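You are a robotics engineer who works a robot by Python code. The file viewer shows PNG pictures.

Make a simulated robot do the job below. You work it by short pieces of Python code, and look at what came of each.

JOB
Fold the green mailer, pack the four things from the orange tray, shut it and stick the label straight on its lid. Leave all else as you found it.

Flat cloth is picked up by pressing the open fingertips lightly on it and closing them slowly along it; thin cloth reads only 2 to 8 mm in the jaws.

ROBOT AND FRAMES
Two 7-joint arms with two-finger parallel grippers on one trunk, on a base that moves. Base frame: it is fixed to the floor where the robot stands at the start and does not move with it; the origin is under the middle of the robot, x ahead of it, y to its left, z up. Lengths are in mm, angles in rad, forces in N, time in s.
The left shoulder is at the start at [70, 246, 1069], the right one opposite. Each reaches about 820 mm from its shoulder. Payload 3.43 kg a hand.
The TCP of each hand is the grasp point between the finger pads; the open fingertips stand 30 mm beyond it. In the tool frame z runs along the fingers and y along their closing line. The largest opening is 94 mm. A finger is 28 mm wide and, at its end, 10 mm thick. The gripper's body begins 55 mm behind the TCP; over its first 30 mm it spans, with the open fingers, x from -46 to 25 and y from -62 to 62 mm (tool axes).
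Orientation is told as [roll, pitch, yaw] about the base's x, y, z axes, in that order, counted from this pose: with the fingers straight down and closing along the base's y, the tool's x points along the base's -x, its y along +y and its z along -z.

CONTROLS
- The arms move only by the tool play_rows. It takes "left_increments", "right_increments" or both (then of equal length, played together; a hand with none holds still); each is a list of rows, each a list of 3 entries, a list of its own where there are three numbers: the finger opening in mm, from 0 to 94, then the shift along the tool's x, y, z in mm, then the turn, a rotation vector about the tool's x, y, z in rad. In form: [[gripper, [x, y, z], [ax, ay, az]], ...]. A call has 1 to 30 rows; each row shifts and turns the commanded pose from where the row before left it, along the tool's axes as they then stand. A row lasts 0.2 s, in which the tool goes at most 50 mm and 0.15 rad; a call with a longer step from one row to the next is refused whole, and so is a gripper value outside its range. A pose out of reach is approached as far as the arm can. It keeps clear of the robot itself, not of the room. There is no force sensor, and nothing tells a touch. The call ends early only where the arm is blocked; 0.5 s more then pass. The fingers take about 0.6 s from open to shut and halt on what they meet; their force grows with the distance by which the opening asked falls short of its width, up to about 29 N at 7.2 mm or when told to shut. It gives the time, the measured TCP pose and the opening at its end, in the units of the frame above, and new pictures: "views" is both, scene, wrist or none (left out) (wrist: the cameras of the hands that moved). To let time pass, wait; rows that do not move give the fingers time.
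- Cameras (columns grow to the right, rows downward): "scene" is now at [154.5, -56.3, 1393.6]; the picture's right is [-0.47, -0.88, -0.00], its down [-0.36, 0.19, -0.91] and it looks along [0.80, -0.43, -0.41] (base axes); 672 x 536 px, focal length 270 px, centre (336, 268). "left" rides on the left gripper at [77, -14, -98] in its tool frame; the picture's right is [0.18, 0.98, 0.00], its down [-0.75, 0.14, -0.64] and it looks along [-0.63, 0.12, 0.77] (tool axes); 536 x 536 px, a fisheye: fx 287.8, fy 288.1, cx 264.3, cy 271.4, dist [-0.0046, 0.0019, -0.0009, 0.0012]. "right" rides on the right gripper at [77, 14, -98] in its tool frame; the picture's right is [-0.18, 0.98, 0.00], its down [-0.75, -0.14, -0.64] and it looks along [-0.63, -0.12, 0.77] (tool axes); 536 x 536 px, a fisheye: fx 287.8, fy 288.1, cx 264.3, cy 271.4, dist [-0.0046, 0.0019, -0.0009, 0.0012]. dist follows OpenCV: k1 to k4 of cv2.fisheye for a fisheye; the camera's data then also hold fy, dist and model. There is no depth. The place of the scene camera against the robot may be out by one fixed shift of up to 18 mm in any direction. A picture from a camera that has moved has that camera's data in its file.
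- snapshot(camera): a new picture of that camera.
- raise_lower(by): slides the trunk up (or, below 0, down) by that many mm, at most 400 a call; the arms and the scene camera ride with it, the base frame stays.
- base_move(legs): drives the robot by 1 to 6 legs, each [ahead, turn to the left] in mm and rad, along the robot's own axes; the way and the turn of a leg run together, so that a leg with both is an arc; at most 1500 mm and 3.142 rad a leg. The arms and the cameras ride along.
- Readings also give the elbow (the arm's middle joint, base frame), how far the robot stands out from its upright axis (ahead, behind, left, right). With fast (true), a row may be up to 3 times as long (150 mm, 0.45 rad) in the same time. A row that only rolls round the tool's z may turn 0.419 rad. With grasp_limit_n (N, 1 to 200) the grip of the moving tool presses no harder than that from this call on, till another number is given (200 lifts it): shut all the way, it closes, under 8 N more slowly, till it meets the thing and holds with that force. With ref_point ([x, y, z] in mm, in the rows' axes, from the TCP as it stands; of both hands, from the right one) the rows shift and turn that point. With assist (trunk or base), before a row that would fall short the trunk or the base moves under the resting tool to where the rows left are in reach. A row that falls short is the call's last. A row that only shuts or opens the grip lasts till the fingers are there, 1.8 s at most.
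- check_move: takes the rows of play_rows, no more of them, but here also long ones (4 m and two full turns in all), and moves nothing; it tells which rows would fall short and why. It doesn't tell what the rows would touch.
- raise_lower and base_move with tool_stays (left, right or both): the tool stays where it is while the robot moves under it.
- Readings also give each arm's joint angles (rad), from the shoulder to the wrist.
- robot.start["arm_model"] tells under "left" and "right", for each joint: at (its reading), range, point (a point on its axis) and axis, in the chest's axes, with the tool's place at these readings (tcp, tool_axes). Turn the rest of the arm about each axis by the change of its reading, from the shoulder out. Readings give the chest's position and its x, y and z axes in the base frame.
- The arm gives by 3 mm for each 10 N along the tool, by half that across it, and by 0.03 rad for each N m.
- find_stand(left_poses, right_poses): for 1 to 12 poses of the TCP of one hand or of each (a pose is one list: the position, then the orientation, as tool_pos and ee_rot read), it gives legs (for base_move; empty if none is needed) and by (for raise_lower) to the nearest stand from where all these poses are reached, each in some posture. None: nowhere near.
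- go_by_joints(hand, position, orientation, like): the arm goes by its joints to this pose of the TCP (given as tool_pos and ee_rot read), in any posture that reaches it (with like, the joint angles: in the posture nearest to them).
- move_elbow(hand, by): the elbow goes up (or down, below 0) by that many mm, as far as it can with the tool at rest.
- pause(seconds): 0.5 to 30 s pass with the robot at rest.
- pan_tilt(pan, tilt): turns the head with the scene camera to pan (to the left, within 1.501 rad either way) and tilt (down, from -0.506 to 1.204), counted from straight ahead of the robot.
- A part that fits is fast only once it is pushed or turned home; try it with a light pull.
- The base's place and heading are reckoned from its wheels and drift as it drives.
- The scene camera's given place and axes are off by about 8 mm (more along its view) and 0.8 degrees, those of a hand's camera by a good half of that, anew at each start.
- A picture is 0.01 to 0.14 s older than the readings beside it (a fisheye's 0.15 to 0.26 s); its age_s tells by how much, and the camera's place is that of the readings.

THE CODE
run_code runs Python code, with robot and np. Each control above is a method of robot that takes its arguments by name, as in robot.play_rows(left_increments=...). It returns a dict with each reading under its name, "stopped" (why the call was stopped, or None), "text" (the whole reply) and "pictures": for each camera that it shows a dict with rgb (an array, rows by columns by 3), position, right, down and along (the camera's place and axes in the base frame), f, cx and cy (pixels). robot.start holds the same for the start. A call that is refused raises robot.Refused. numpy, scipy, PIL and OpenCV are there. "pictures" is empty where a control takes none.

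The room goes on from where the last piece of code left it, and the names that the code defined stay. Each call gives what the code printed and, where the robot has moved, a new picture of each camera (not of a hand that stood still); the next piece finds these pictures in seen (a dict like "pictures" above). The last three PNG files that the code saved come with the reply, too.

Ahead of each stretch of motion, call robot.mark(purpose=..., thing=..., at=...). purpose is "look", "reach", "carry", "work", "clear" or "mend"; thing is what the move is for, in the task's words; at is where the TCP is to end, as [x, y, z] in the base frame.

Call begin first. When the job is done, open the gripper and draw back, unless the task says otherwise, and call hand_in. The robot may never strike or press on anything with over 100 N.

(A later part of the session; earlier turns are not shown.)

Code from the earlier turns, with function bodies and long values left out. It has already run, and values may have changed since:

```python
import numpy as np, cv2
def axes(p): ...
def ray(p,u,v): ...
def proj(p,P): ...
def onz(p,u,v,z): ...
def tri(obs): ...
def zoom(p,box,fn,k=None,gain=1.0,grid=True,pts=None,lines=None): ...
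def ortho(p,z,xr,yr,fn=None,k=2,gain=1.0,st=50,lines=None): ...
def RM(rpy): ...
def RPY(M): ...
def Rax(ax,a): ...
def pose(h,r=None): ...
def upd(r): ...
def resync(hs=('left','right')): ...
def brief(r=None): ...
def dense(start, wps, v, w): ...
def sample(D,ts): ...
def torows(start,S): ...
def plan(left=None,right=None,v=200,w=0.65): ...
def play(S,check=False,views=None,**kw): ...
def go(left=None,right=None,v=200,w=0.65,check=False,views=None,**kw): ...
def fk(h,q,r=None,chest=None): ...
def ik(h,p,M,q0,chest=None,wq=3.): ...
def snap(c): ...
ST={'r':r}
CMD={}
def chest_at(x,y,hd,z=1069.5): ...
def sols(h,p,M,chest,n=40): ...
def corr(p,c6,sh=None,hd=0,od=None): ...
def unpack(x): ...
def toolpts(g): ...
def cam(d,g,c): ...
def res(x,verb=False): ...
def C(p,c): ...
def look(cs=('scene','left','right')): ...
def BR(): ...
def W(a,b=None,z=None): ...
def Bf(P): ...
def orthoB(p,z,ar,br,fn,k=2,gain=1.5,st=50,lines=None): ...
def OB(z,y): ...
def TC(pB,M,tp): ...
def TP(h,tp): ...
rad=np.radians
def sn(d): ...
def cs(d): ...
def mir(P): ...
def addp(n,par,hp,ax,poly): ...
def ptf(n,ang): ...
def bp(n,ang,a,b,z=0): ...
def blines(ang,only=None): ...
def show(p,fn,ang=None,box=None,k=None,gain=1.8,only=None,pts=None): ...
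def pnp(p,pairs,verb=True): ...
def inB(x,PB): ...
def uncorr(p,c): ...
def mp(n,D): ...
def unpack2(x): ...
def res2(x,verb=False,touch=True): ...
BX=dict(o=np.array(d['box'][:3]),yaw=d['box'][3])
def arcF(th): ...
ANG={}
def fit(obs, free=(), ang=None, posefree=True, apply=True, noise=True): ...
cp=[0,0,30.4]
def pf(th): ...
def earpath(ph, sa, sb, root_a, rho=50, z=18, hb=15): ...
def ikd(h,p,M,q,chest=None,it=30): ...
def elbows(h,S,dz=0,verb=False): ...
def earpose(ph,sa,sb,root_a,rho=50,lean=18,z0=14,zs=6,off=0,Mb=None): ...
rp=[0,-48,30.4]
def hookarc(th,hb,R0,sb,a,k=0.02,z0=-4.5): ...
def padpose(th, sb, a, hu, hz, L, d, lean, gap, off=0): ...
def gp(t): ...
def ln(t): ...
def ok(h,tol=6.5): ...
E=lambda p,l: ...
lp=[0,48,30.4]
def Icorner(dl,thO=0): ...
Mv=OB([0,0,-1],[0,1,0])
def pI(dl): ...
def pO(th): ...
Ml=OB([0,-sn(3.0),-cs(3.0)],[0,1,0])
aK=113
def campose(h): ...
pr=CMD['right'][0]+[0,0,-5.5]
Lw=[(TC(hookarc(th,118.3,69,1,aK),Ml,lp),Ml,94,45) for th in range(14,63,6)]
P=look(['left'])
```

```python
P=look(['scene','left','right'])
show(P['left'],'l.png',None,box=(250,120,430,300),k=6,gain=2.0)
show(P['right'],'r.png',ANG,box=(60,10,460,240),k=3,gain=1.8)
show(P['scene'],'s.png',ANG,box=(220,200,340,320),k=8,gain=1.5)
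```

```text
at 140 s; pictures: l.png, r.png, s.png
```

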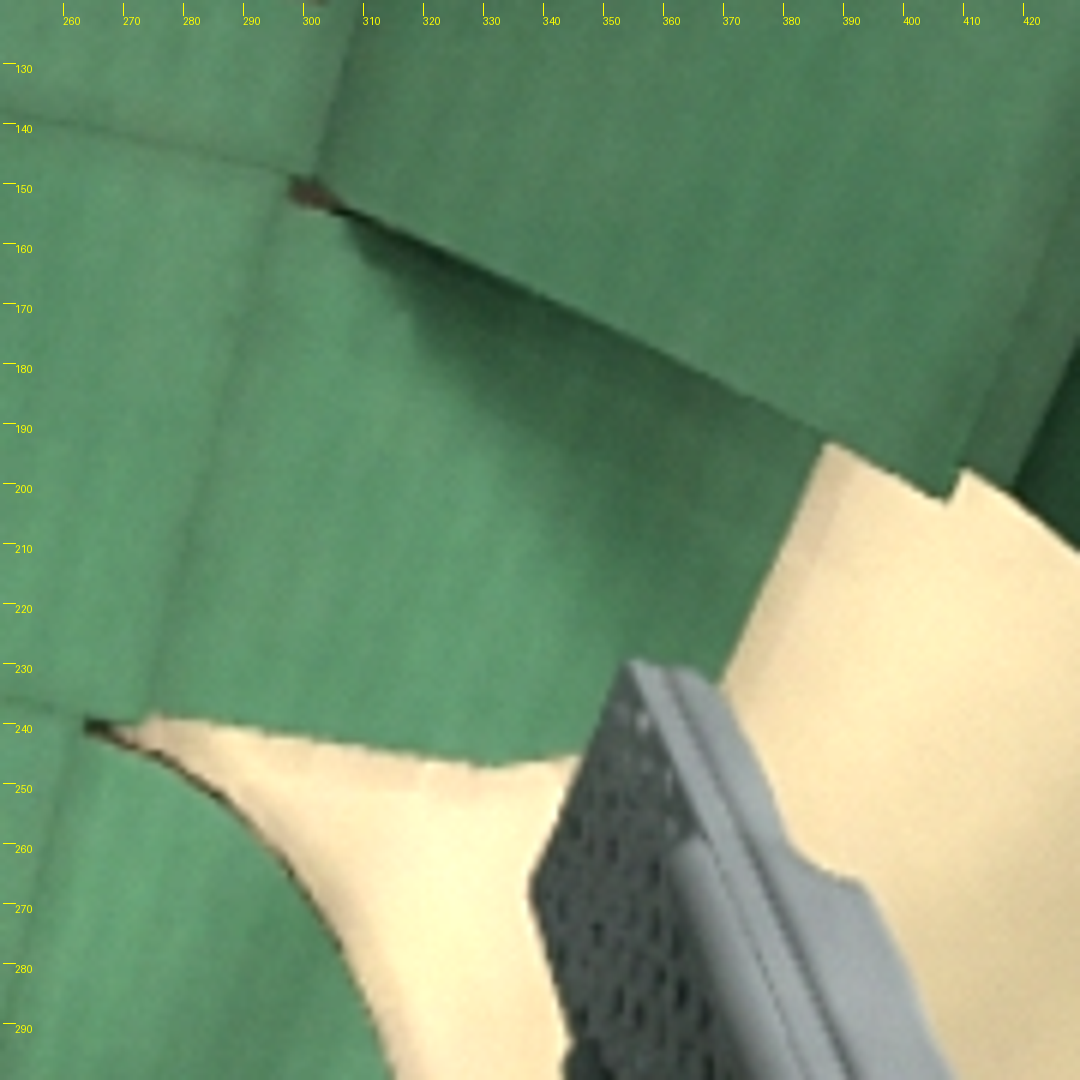

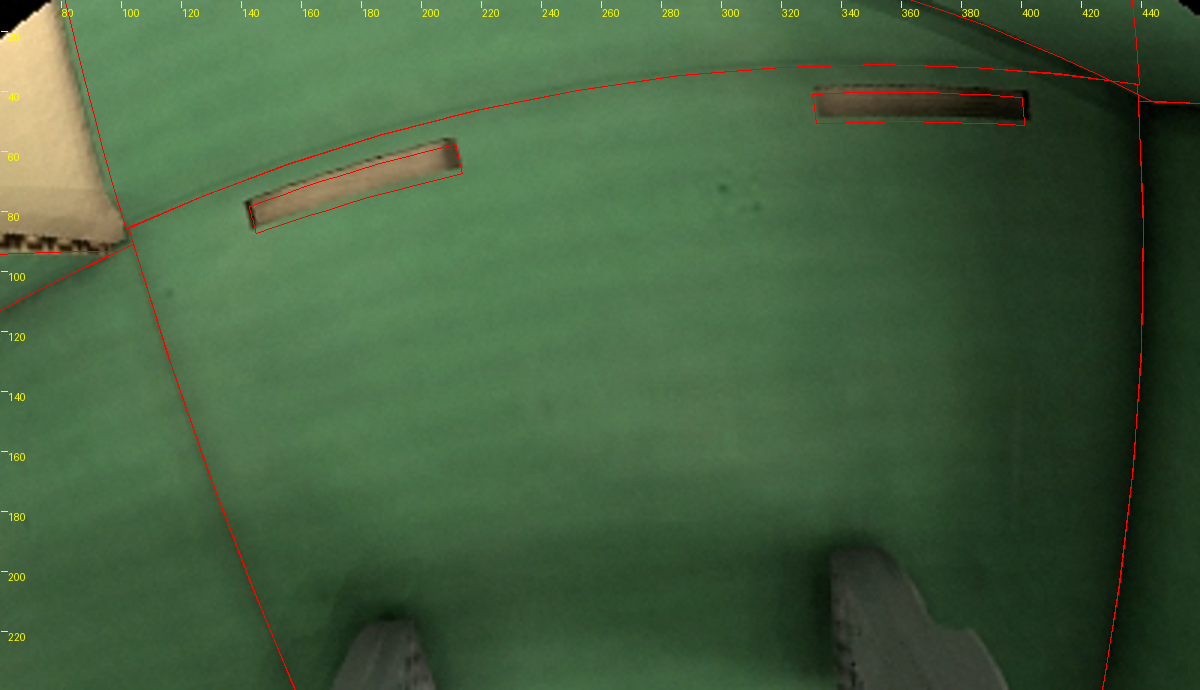

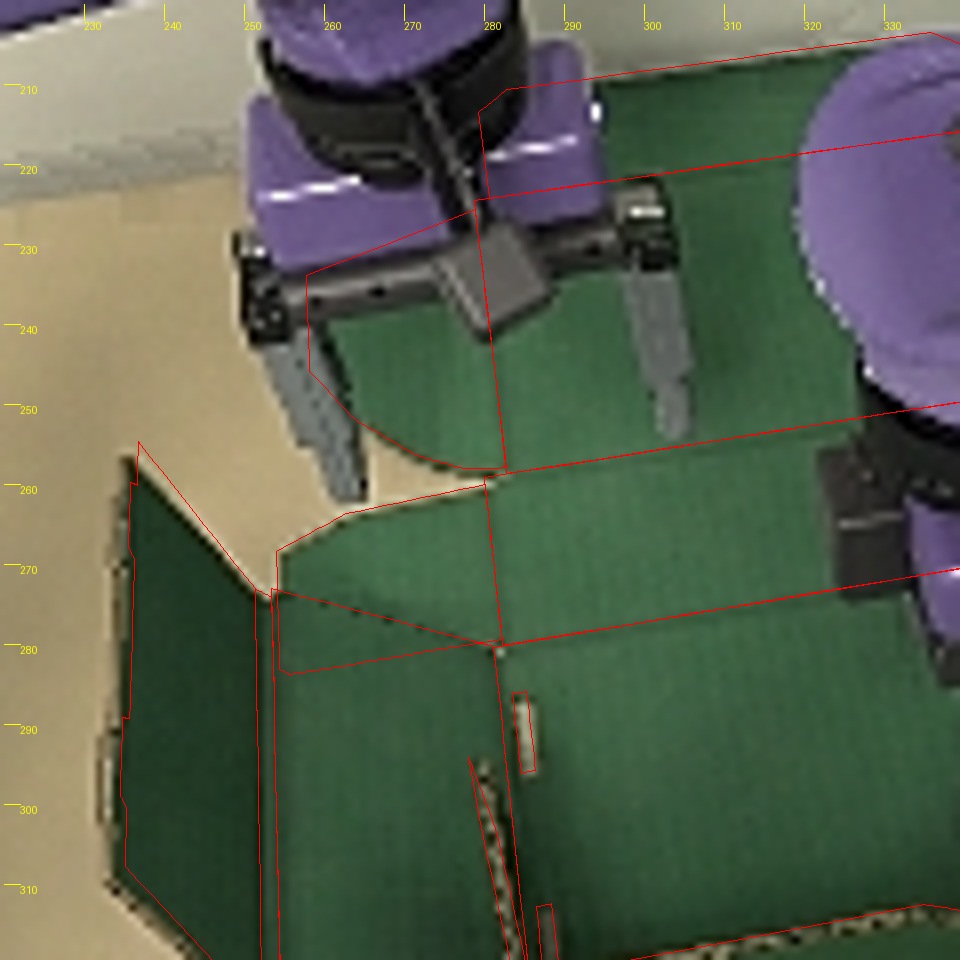

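```python
fit([(P['left'],[('B',41,114.7,306.5,96),('KL',149.1,168.2,332,247.5),('K',156,111,263.5,240.5)]),
     (P['right'],[('B',41,-114.7,176.5,70),('B',-41,-114.7,366.5,43.5)])],free=[])
CMD['left'][0]=CMD['left'][0]+[-1.3,0,1.8]
Lw=[(TC([aK,190,35],Ml,lp),Ml,94,120),(TC([aK,198,12],Ml,lp),Ml,94,100),(TC([aK,198,-4.6],Ml,lp),Ml,94,45)]
robot.mark(purpose='mend',thing='back left ear of the green mailer',at=[float(x) for x in Lw[-1][0]])
go(left=Lw)
P=look(['left']); print(TP('left',lp),TP('left',rp))
show(P['left'],'l.png',ANG,box=(200,140,400,320),k=5,gain=2.2,pts=[W(TP('left',[13.5,48,30.4])),W(TP('left',[-13.5,48,30.4]))])
```

```text
rms 0.5 shift B [ 0.06 -1.78  0.  ] yaw deg -0.41 {} cam [-0.81 -0.2  -0.04  0.8   0.2   0.15]
t 141.0 stopped None base [254.0, -361.9, -0.192] chest z 1148.3
  left [ 891.2 -361.4  893.4] [-0.049, -0.001, -0.064] gap 93.8 err [-1.4  0.2  2.5] [ 0. -0. -0.] elb [651.4, -163.6, 1219.8] q [1.895, 0.145, 0.66, 1.044, -0.384, -1.244, 0.986]
  right [ 776.9 -530.9  893.5] [0.0, 0.004, 1.502] gap 69.6 err [-0.2 -0.1  5.4] [-0.  0. -0.] elb [530.9, -629.6, 1285.3] q [2.162, -0.08, 0.438, 1.405, -0.175, -0.981, -0.817]
[111.65 198.24  -1.98] [113.41 102.37   2.72]
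at 141 s; pictures: scene, left, l.png
```

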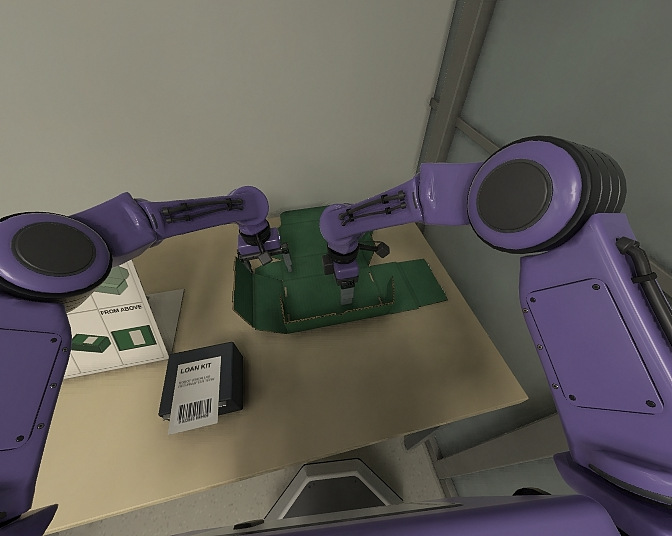

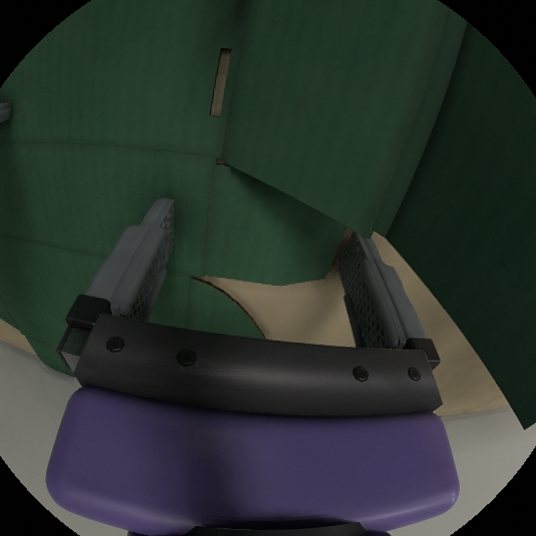

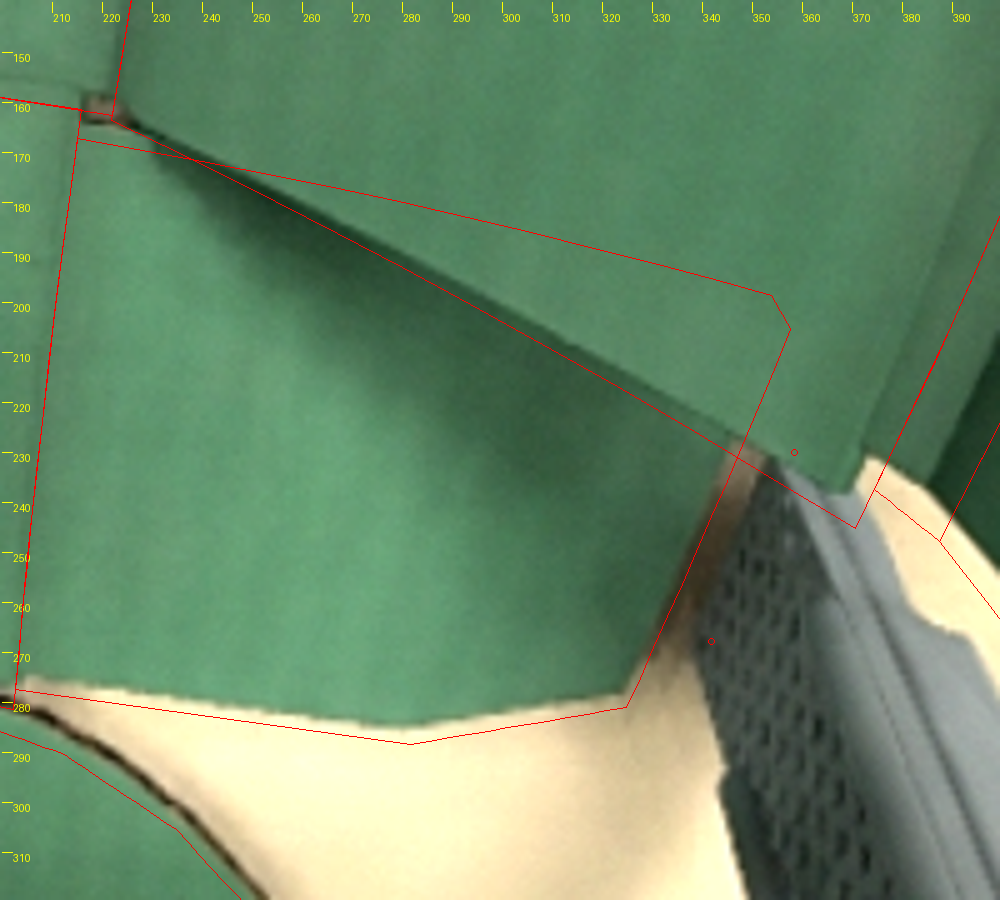

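```python
Lw=[(TC([aK,193,-5.2],Ml,lp),Ml,94,25),(TC([aK,185,-5.0],Ml,lp),Ml,94,22)]
for th in [4,9,15,22,30,38,46,54]:
    Rr=float(np.interp(th,[0,30,60],[66.5,63.5,63.5]))
    Lw.append((TC(hookarc(th,118.3,Rr,1,aK,k=0,z0=-5),Ml,lp),Ml,94,float(np.interp(th,[0,30],[25,50]))))
robot.mark(purpose='work',thing='back left ear of the green mailer',at=[float(x) for x in Lw[-1][0]])
go(left=Lw)
P=look(['left','right']); print(TP('left',lp))
show(P['left'],'l.png',dict(ANG,KL=54),box=(180,30,480,380),k=3,gain=2.0,pts=[W(TP('left',[13.5,48,30.4])),W(TP('left',[-13.5,48,30.4]))])
show(P['right'],'r.png',ANG,box=(60,0,460,200),k=3,gain=1.8)
```

```text
t 144.2 stopped None base [254.0, -361.9, -0.192] chest z 1150.2
  left [ 889.7 -403.7  941.5] [-0.048, -0.003, -0.067] gap 93.9 err [ 0.5  0.2 -0.4] [ 0.   -0.   -0.01] elb [645.0, -189.0, 1230.3] q [1.927, 0.066, 0.728, 0.955, -0.323, -1.386, 1.073]
  right [ 779.1 -533.   891.4] [0.002, 0.003, 1.504] gap 69.6 err [ 2.  -2.2  3.3] [ 0.  0. -0.] elb [532.0, -631.6, 1286.4] q [2.157, -0.082, 0.436, 1.405, -0.176, -0.976, -0.815]
[113.84 155.99  46.17]
at 144 s; pictures: scene, left, l.png, r.png
```

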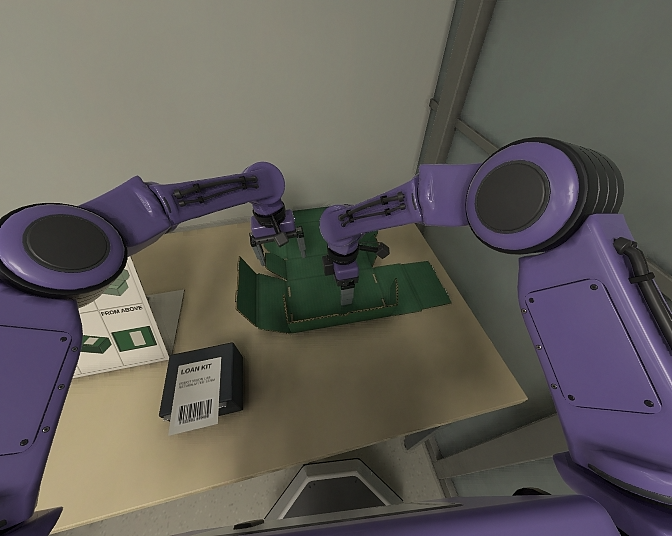

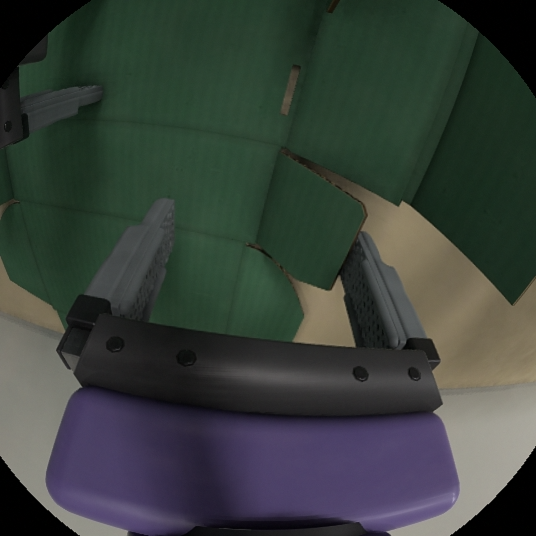

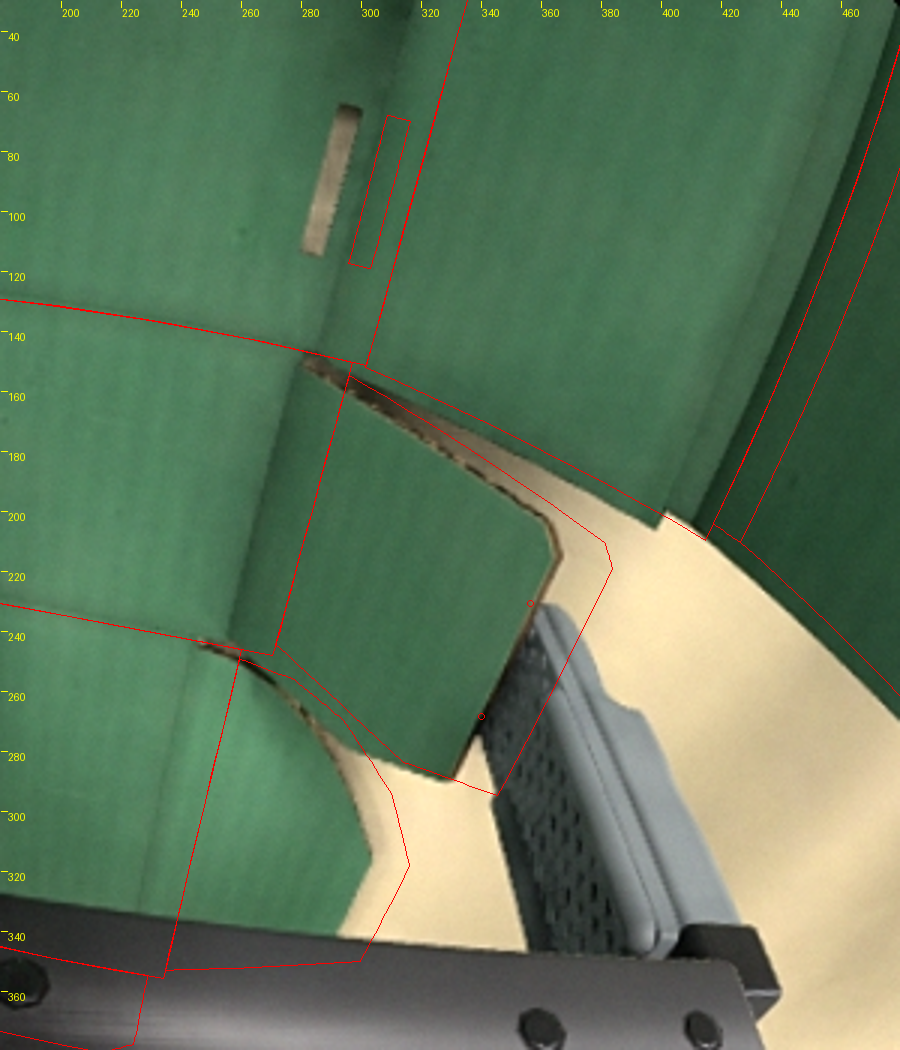

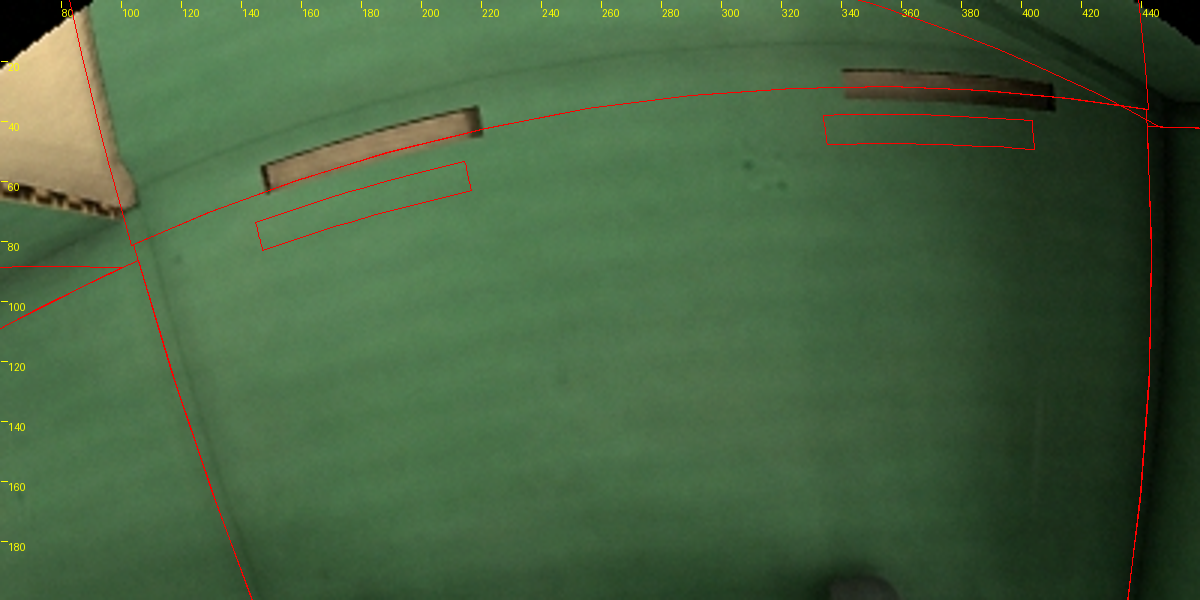

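```python
ANG['KL']=52
fit([(P['left'],[('B',41,114.7,290,89.5),('KL',136.7,192.3,329,289.5),('KL',84,192.3,364.5,214.5),('K',156,111,244.5,243.5),('TL',224,178.5,303.5,314)]),
     (P['right'],[('B',41,-114.7,183,47.5),('B',-41,-114.7,375.5,28)])],free=['KL'])
print(TP('left',lp),TP('right',cp),bp('KL',ANG,110,191.2,-2.6),bp('KL',ANG,110,191.2,0))
show(P['left'],'l.png',ANG,box=(300,190,400,310),k=9,gain=2.4,pts=[W(TP('left',[13.5,48,30.4])),W(TP('left',[-13.5,48,30.4]))])
```

```text
rms 0.67 shift B [-1.45 -8.57  0.  ] yaw deg -1.0 {'KL': 53.0} cam [-0.13 -0.05 -1.83  0.13  0.04  0.05]
[112.42 166.54  46.17] [ 16.63 -19.7   -1.67] [110.   164.24  56.64] [110.   162.16  58.21]
at 144 s; pictures: l.png
```

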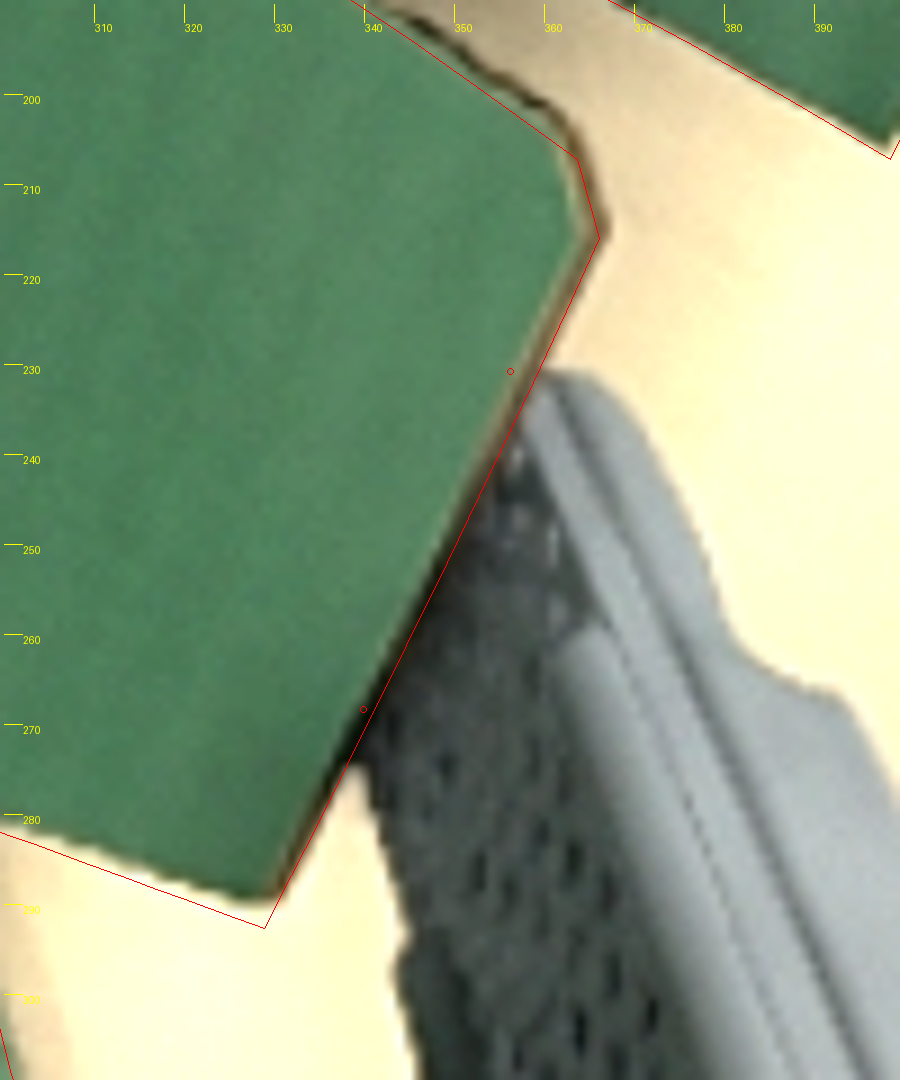

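```python
aK=112.5
Lw=[]
for th in [58,66,75,85,95,107,120,135,150,160,170]:
    lean=float(np.interp(th,[53,80,120],[3,15,20])); gap=float(np.interp(th,[55,115],[94,32])); d=float(np.interp(th,[55,75],[11,15]))
    Lw.append(padpose(th,1,aK,118.3,-1.3,73,d,lean,gap)+(float(np.interp(th,[55,90,150,170],[50,100,100,45])),))
Lb=[]
for th in [160,145,128,110,95]:
    lean=float(np.interp(th,[95,150],[6,20]))
    Lb.append(padpose(th,1,aK,118.3,-1.3,73,float(np.interp(th,[95,130],[22,15])),lean,32)+(110,))
Lb.append((TC([aK,117,46],Mv,cp),Mv,24,80))
for w in Lw+Lb: print(Bf(w[0]+w[1]@[0,w[2]/2+1,30.4]),Bf(w[0]+w[1]@[77,-14,-98]),w[2])
elbows('left',plan(left=Lw+Lb)['left'])
robot.mark(purpose='work',thing='back left ear of the green mailer',at=[float(x) for x in Lw[-1][0]])
go(left=Lw)
if ok('left'):
    print(TP('left',[0,17,30.4]))
    robot.mark(purpose='reach',thing='back left ear of the green mailer',at=[float(x) for x in Lb[-1][0]])
    go(left=Lb)
P=look(); print(TP('left',cp))
show(P['left'],'l.png',dict(ANG,KL=86),box=(120,30,420,330),k=3,gain=2.0)
```

```text
[112.5  157.88  47.84] [ 35.5  109.37 181.21] 90.9
[112.5  148.08  51.41] [ 35.5  112.02 186.9 ] 82.63333333333333
[112.5  136.1   53.99] [ 35.5  114.11 190.64] 73.33333333333333
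[112.5  125.65  56.28] [ 35.5  115.45 192.46] 63.0
[112.5  115.54  56.68] [ 35.5  113.26 191.55] 52.666666666666664
[112.5  103.54  54.84] [ 35.5  110.68 187.77] 40.26666666666666
[112.5   91.29  50.08] [ 35.5  106.08 181.34] 32.0
[112.5   78.91  41.34] [ 35.5  93.7 172.6] 32.0
[112.5   69.22  29.69] [ 35.5   84.01 160.95] 32.0
[112.5   64.58  20.7 ] [ 35.5   79.37 151.96] 32.0
[112.5   61.58  11.04] [ 35.5   76.37 142.3 ] 32.0
[112.5   64.58  20.7 ] [ 35.5   79.37 151.96] 32
[112.5   72.11  33.85] [ 35.5   83.97 165.41] 32
[112.5   84.65  45.51] [ 35.5   86.56 177.58] 32
[112.5  101.99  50.23] [ 35.5   93.34 182.04] 32
[112.5  116.15  49.71] [ 35.5   98.74 180.64] 32
[112.01 129.99  46.  ] [ 36.08 100.11 174.4 ] 24
left dz 0 elbow min y [ 640.31 -201.24 1224.69] max j1 1.92 end [ 640.31 -201.24 1224.69    1.9     0.02    0.71    0.89   -0.31   -1.44    1.1 ] emax 0.2
t 146.2 stopped None base [254.0, -361.9, -0.192] chest z 1150.3
  left [ 880.4 -468.1  907.5] [-0.342, 0.001, -0.104] gap 31.7 err [-1.6 -0.8 -0.6] [ 0.01  0.   -0.  ] elb [652.6, -193.6, 1193.4] q [1.782, 0.065, 0.836, 0.89, -0.281, -1.162, 0.873]
  right [ 779.1 -533.   891.4] [0.002, 0.003, 1.504] gap 69.6 err [ 2.  -2.2  3.3] [ 0.  0. -0.] elb [532.0, -631.6, 1286.4] q [2.159, -0.08, 0.436, 1.407, -0.178, -0.974, -0.817]
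[111.    60.89  10.49]
t 148.0 stopped None base [254.0, -361.9, -0.192] chest z 1149.3
  left [ 887.4 -407.5  939.1] [-0.001, -0.001, -0.066] gap 24.3 err [-0.7 -0.9  0. ] [-0. -0. -0.] elb [641.8, -200.9, 1224.9] q [1.916, 0.017, 0.703, 0.913, -0.307, -1.428, 1.101]
  right [ 779.1 -532.9  891.4] [0.002, 0.005, 1.504] gap 69.6 err [ 2.  -2.1  3.3] [-0.  0. -0.] elb [532.0, -631.6, 1286.4] q [2.159, -0.082, 0.436, 1.405, -0.176, -0.977, -0.815]
[111.97 116.03  46.03]
at 148 s; pictures: scene, left, l.png
```

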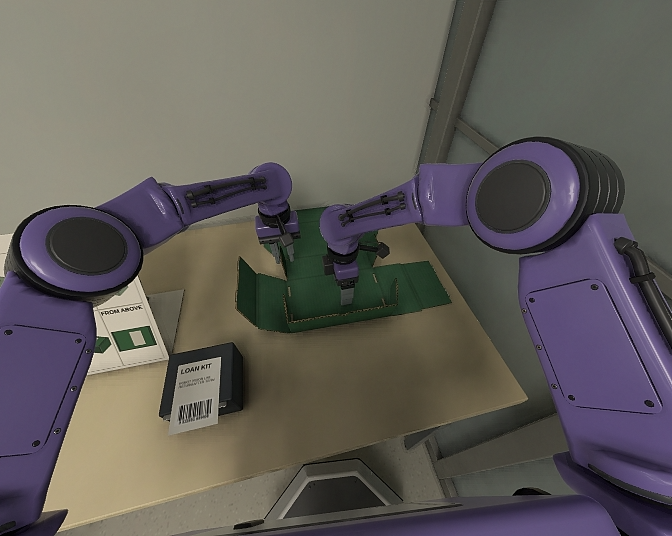

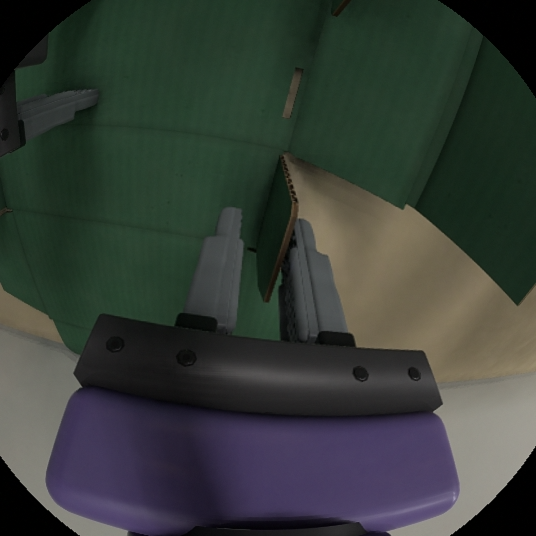

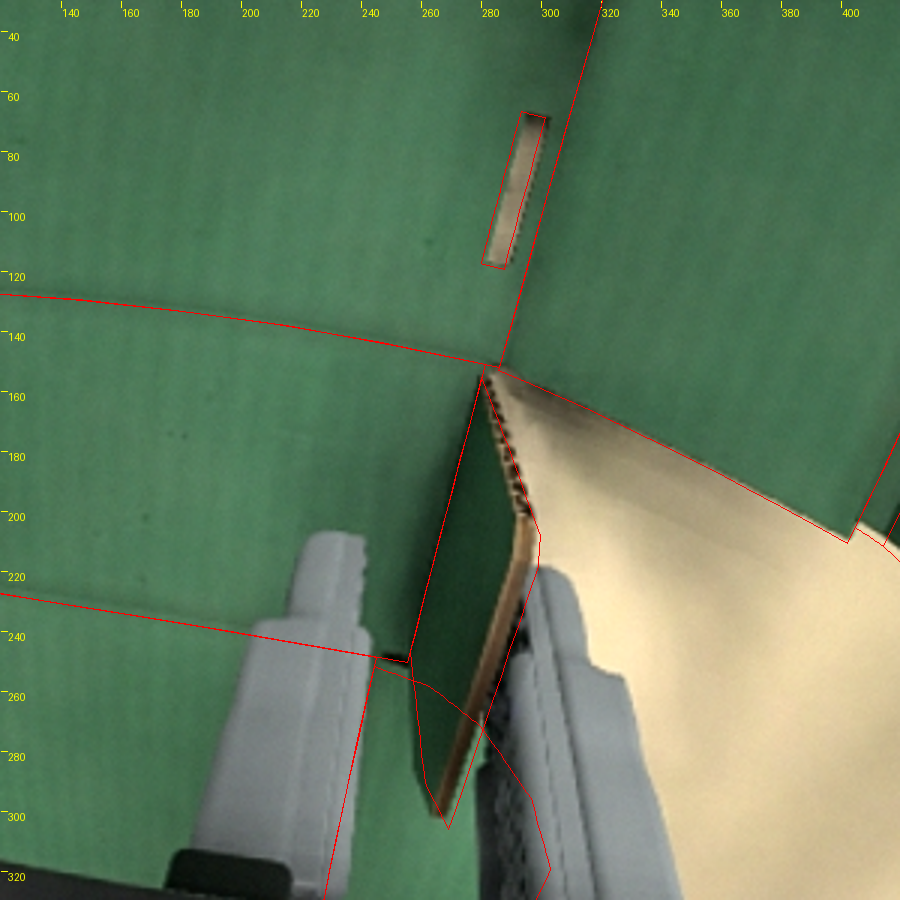

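```python
ANG['KL']=88
pp=[0,0,15.9]
def kpose(ph,s=35,e=60.8,b=117.8,lean=0):
    M=BR()@Rax([0,1,0],rad(-lean))@BR().T@Mv
    return TC([77.5+s*cs(ph)-e*sn(ph),b,-1.3+s*sn(ph)+e*cs(ph)],M,pp),M
print(Bf(kpose(0)[0]),Bf(CMD['left'][0]),Bf(kpose(84,lean=12)[0]),Bf(kpose(84,lean=12)[0]+kpose(84,lean=12)[1]@[77,-14,-98]))
Lw=[kpose(ph,lean=float(np.interp(ph,[15,60],[0,12])))+(0,50) for ph in [6,14,22,30,38,46,54,62,70,78]]
go(left=Lw,check=True)
robot.mark(purpose='reach',thing='back left ear of the green mailer',at=[float(x) for x in kpose(0)[0]])
go(left=[kpose(0)+(6,),kpose(0)+(0,)],grasp_limit_n=6)
r=upd(robot.play_rows(left_increments=[[0,[0,0,0],[0,0,0]]])); print(r['left_finger_gap'])
if r['left_finger_gap']<4:
    robot.mark(purpose='work',thing='back wall of the green mailer',at=[float(x) for x in Lw[-1][0]])
    go(left=Lw)
P=look()
A=dict(ANG,K=78,KL=90)
show(P['left'],'l.png',A,k=2,gain=2.0,only=['B','K','KL','FL','OL','T'])
show(P['right'],'r.png',A,k=2,gain=2.0,only=['B','K','KR','FR','OR','T'])
show(P['scene'],'s.png',A,box=(210,130,470,350),k=5,gain=1.5)
```

```text
[112.5 117.8  75.4] [112.5 117.   76.4] [ 17.39 117.8   55.42] [-77.74 100.91 135.39]
check 11 rows: every row is in reach
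t 150.2 stopped None base [254.0, -361.9, -0.192] chest z 1149.3
  left [ 887.1 -406.1  938.9] [0.0, -0.002, -0.074] gap 6.3 err [-1.  -0.3  0.8] [-0.   -0.   -0.01] elb [641.1, -198.2, 1228.6] q [1.92, 0.021, 0.7, 0.923, -0.312, -1.417, 1.093]
  right [ 779.1 -533.   891.4] [0.001, 0.005, 1.504] gap 69.6 err [ 2.  -2.2  3.3] [-0.  0. -0.] elb [532.0, -631.6, 1286.4] q [2.159, -0.08, 0.436, 1.407, -0.176, -0.976, -0.817]
6.3
at 151 s; pictures: scene, left, l.png, r.png, s.png
```

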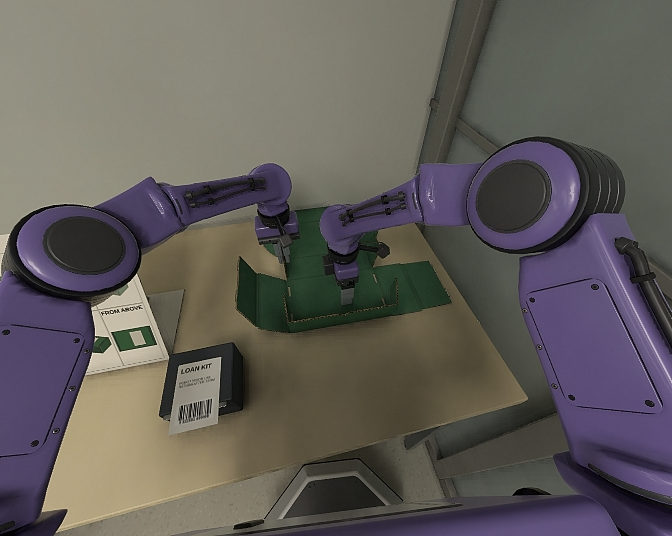

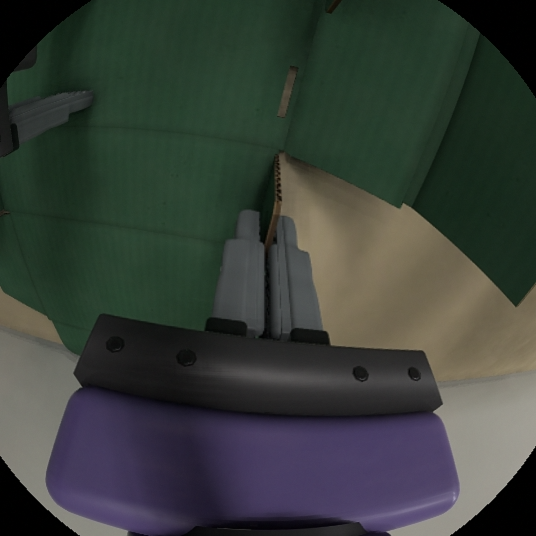

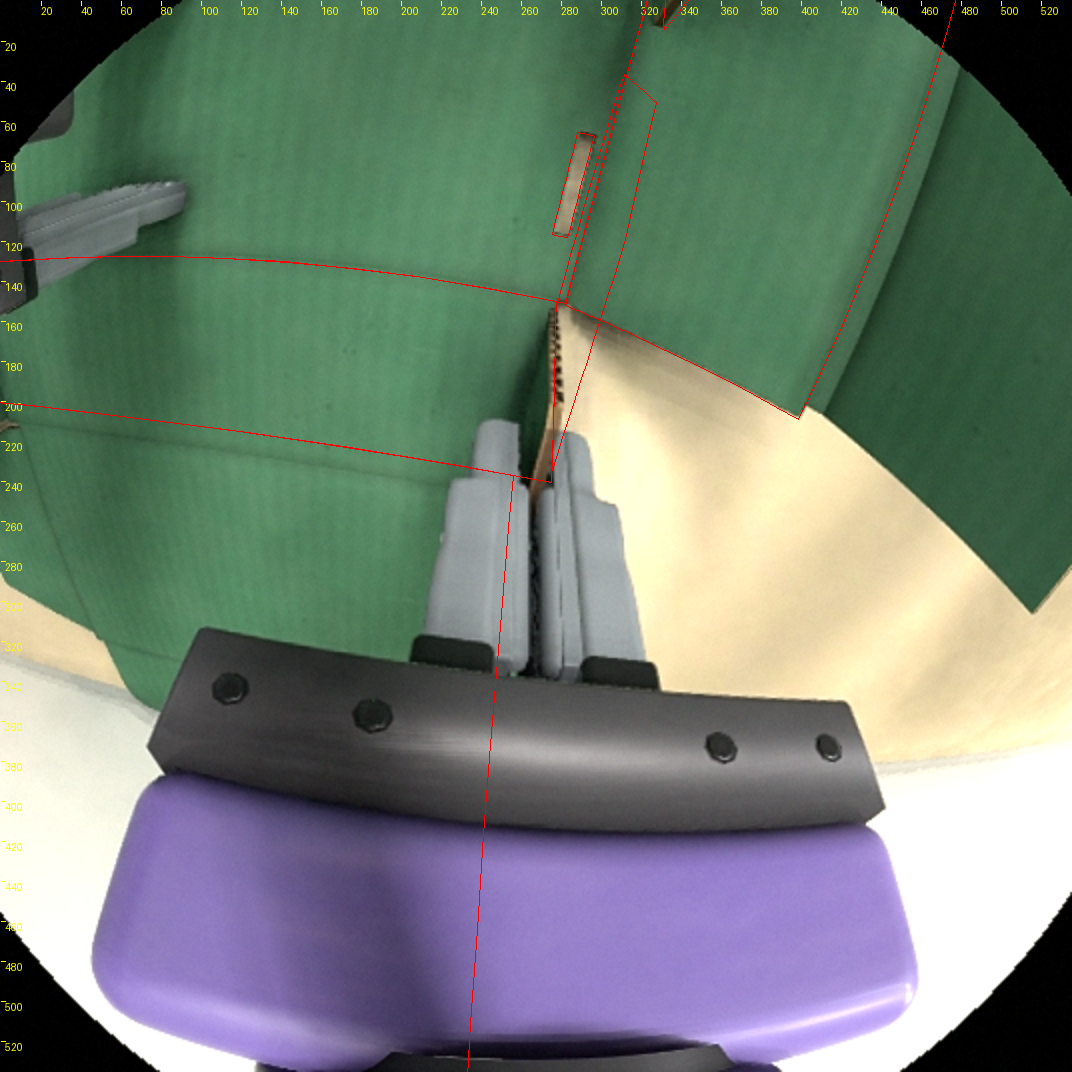

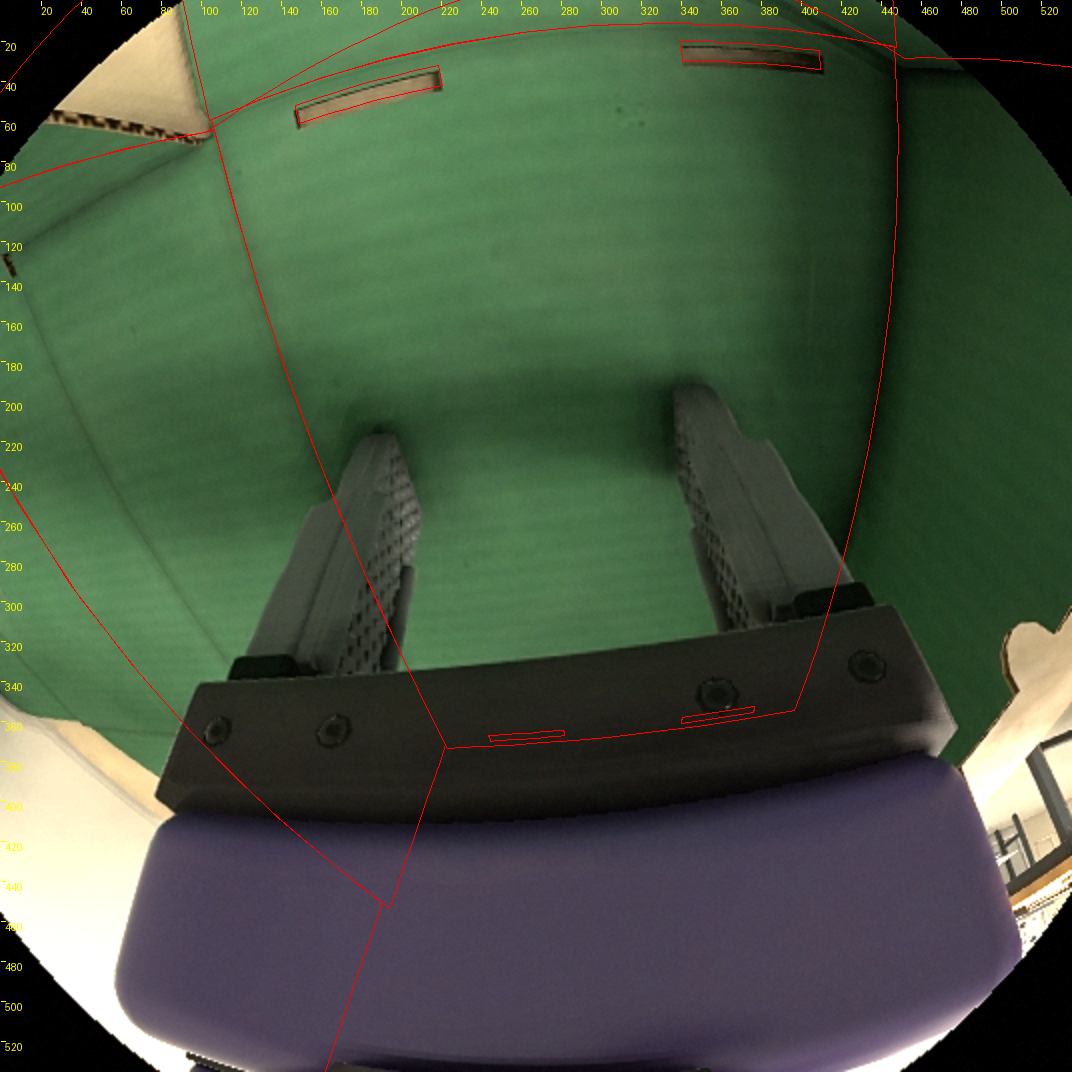

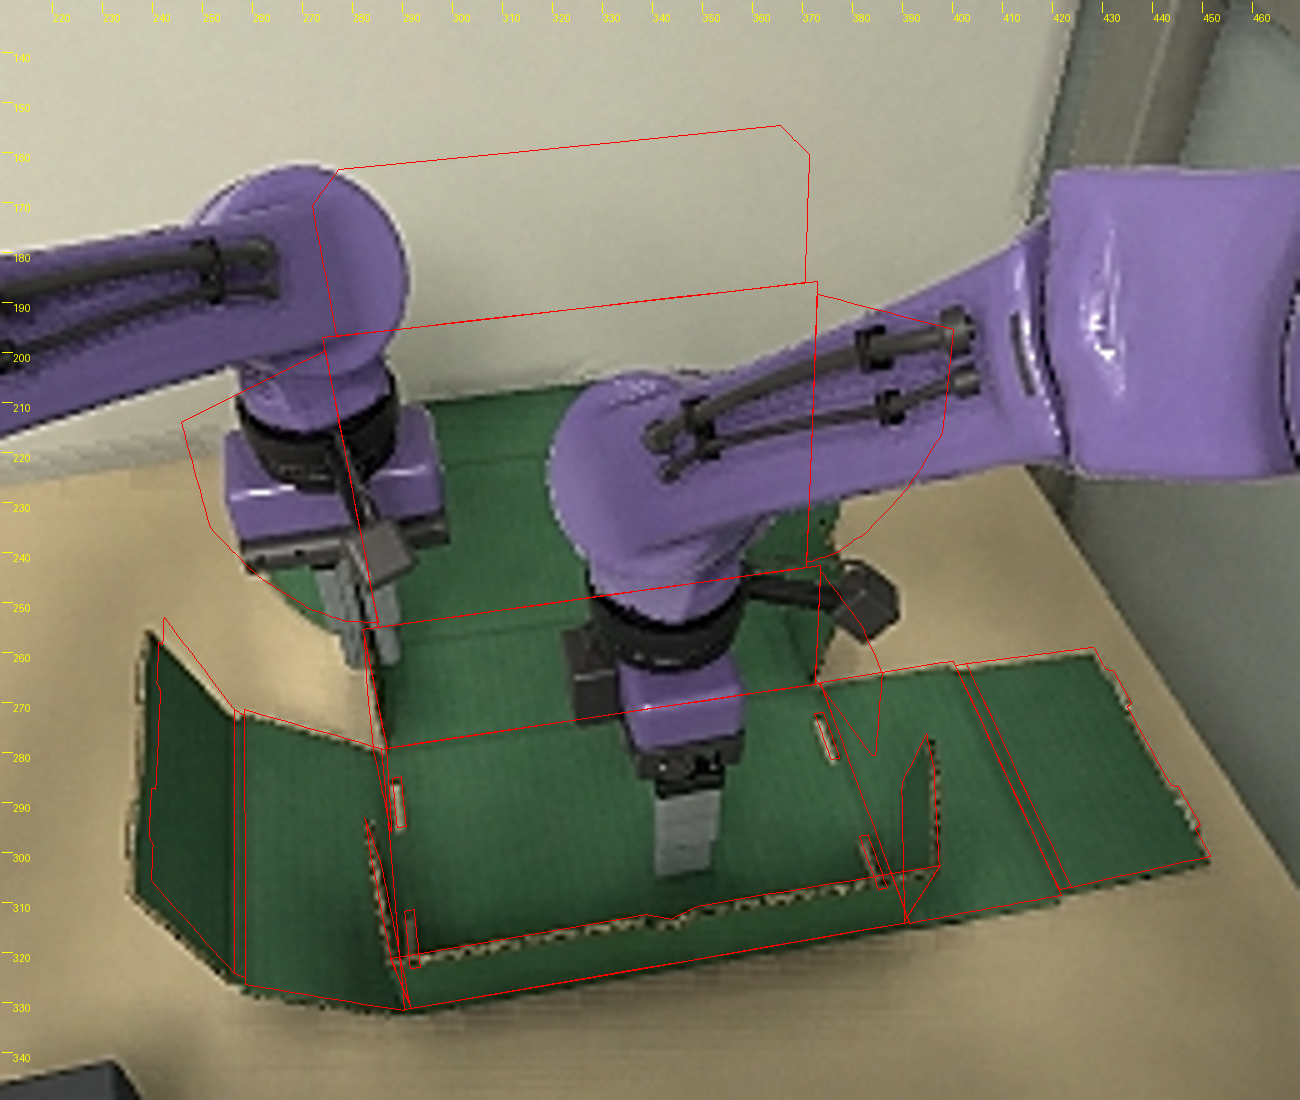

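```python
show(P['left'],'l0.png',None,box=(225,170,325,290),k=8,gain=2.0)
r=upd(robot.play_rows(left_increments=[[0,[0,0,0],[0,0,0]],[0,[0,0,0],[0,0,0]]],grasp_limit_n=9)); print(r['text'])
P=look(['left'])
show(P['left'],'l.png',None,box=(225,170,325,290),k=8,gain=2.0)
```

```text
t: 151.0
left_tool_pos: [887.1, -406.0, 938.9]
left_ee_rot: [0.002, -0.002, -0.074]
left_finger_gap: 6.3
left_joint angles: [1.92, 0.021, 0.7, 0.925, -0.312, -1.417, 1.093]
left_elbow: [642.5, -202.7, 1226.4]
right_tool_pos: [779.1, -533.0, 891.4]
right_ee_rot: [0.001, 0.005, 1.504]
right_finger_gap: 69.6
right_joint angles: [2.159, -0.08, 0.436, 1.407, -0.176, -0.976, -0.817]
right_elbow: [532.0, -631.6, 1286.4]
left joints allow a turn about the tool's z of: [4.363, -2.269]
trunk travel left (down, up): [-729.0, 111.0]
robot x, y, heading: [254.0, -361.9, -0.192]
stands out: [688.0, 272.0, 314.0, 309.0]
chest position: [252.8, -362.5, 1149.3]
chest axes: [[0.9816, -0.1909, 0.0016], [0.1909, 0.9816, 0.0], [-0.0015, 0.0003, 1.0]]
head pan, tilt: [-0.099, 0.852]
at 151 s; pictures: scene, l0.png, l.png
```

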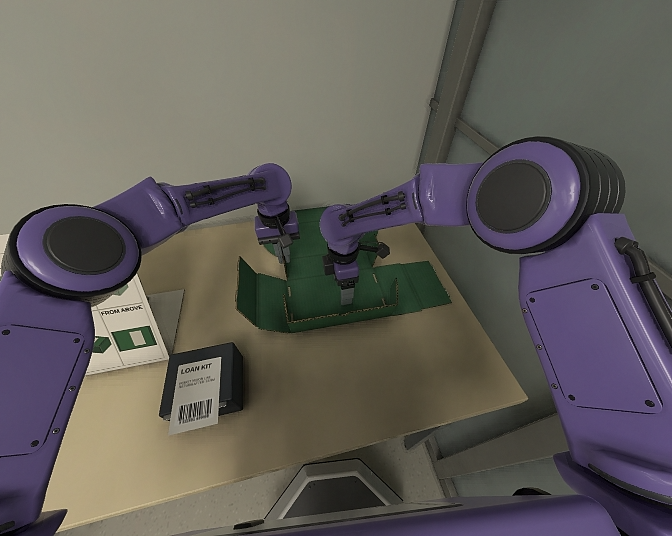

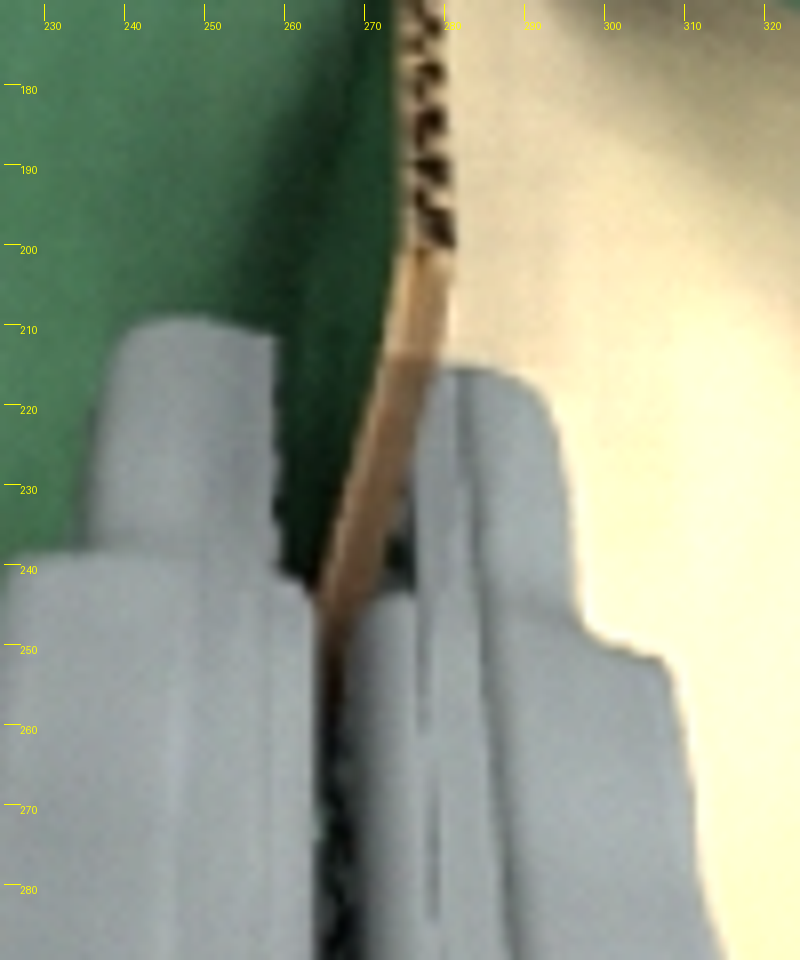

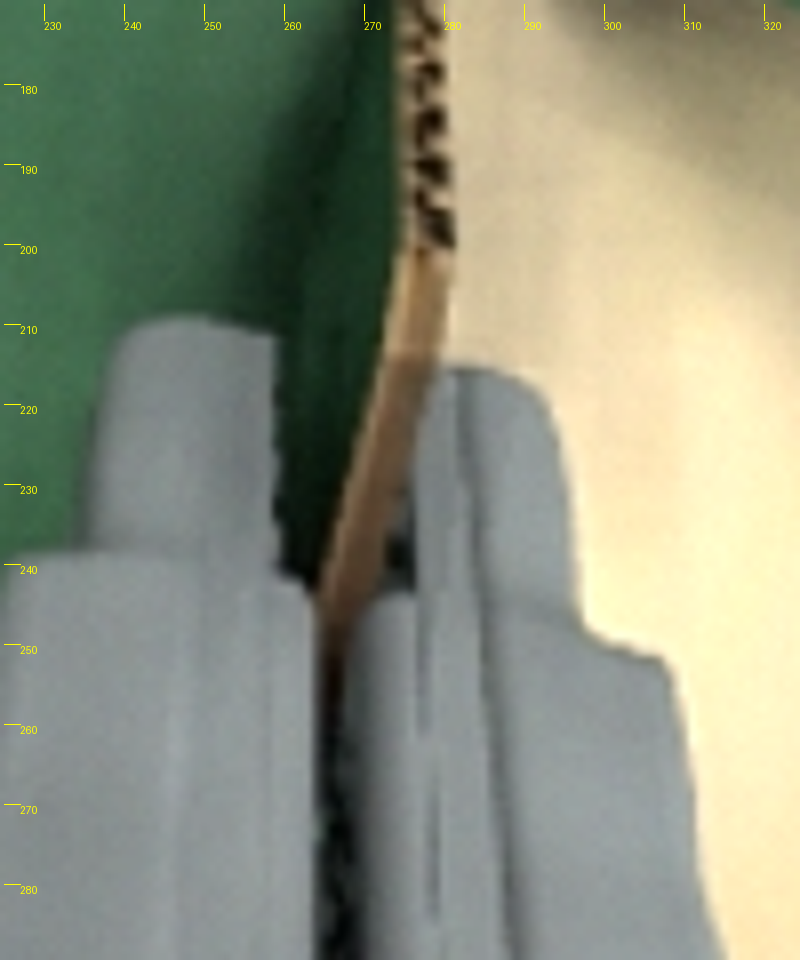

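```python
np_=[13.5,0,30.4]
def kpush(ph,s=71.5,e=42,b=119.8,lean=0):
    M=BR()@Rax([0,1,0],rad(-lean))@BR().T@Mv
    return TC([77.5+s*cs(ph)-e*sn(ph),b,-1.3+s*sn(ph)+e*cs(ph)],M,np_),M
L0=[(TC([114,119.8,47],Mv,cp),Mv,14,40),(TC([167,119.8,43],Mv,cp),Mv,14,110),kpush(0,s=76)+(0,25)]
Lw=[kpush(ph,lean=float(np.interp(ph,[25,80],[0,20])))+(0,float(np.interp(ph,[0,20,70,82],[30,60,60,35]))) for ph in [0,6,14,22,30,38,46,54,62,70,76,82]]
elbows('left',plan(left=L0+Lw)['left'])
go(left=L0+Lw,check=True)
robot.mark(purpose='reach',thing='rear edge of the back left ear of the green mailer',at=[float(x) for x in L0[-1][0]])
go(left=L0,grasp_limit_n=200)
P=look(['left']); print(TP('left',np_))
show(P['left'],'l.png',ANG,box=(170,80,370,280),k=5,gain=2.0,only=['B','K','KL'])
```

```text
left dz 0 elbow min y [ 627.71 -265.23 1133.57] max j1 2.43 end [ 566.83 -203.16 1350.9     2.43   -0.06    0.45    1.65   -0.55   -0.71    1.23] emax 9.7
check 18 rows: left hand would fall short: row 4 (row 4: the arm is stretched; short by 10.0 mm and 0.0 rad; another posture of the arm reaches the last pose; with assist the robot looks for a place from which the rows are in reach)
t 152.6 stopped None base [254.0, -361.9, -0.192] chest z 1149.2
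  left [ 932.1 -407.9  934.5] [0.003, -0.004, -0.064] gap 12.0 err [-10.5   0.9   0.7] [ 0. -0. -0.] elb [635.9, -259.0, 1140.7] q [1.616, -0.188, 0.726, 0.206, -0.185, -1.758, 0.995]
  right [ 779.1 -532.9  891.4] [0.001, 0.005, 1.504] gap 69.6 err [ 2.  -2.1  3.3] [-0.  0. -0.] elb [532.0, -631.6, 1286.4] q [2.161, -0.08, 0.436, 1.407, -0.176, -0.976, -0.817]
[143.08 119.73  41.38]
at 153 s; pictures: scene, left, l.png
```

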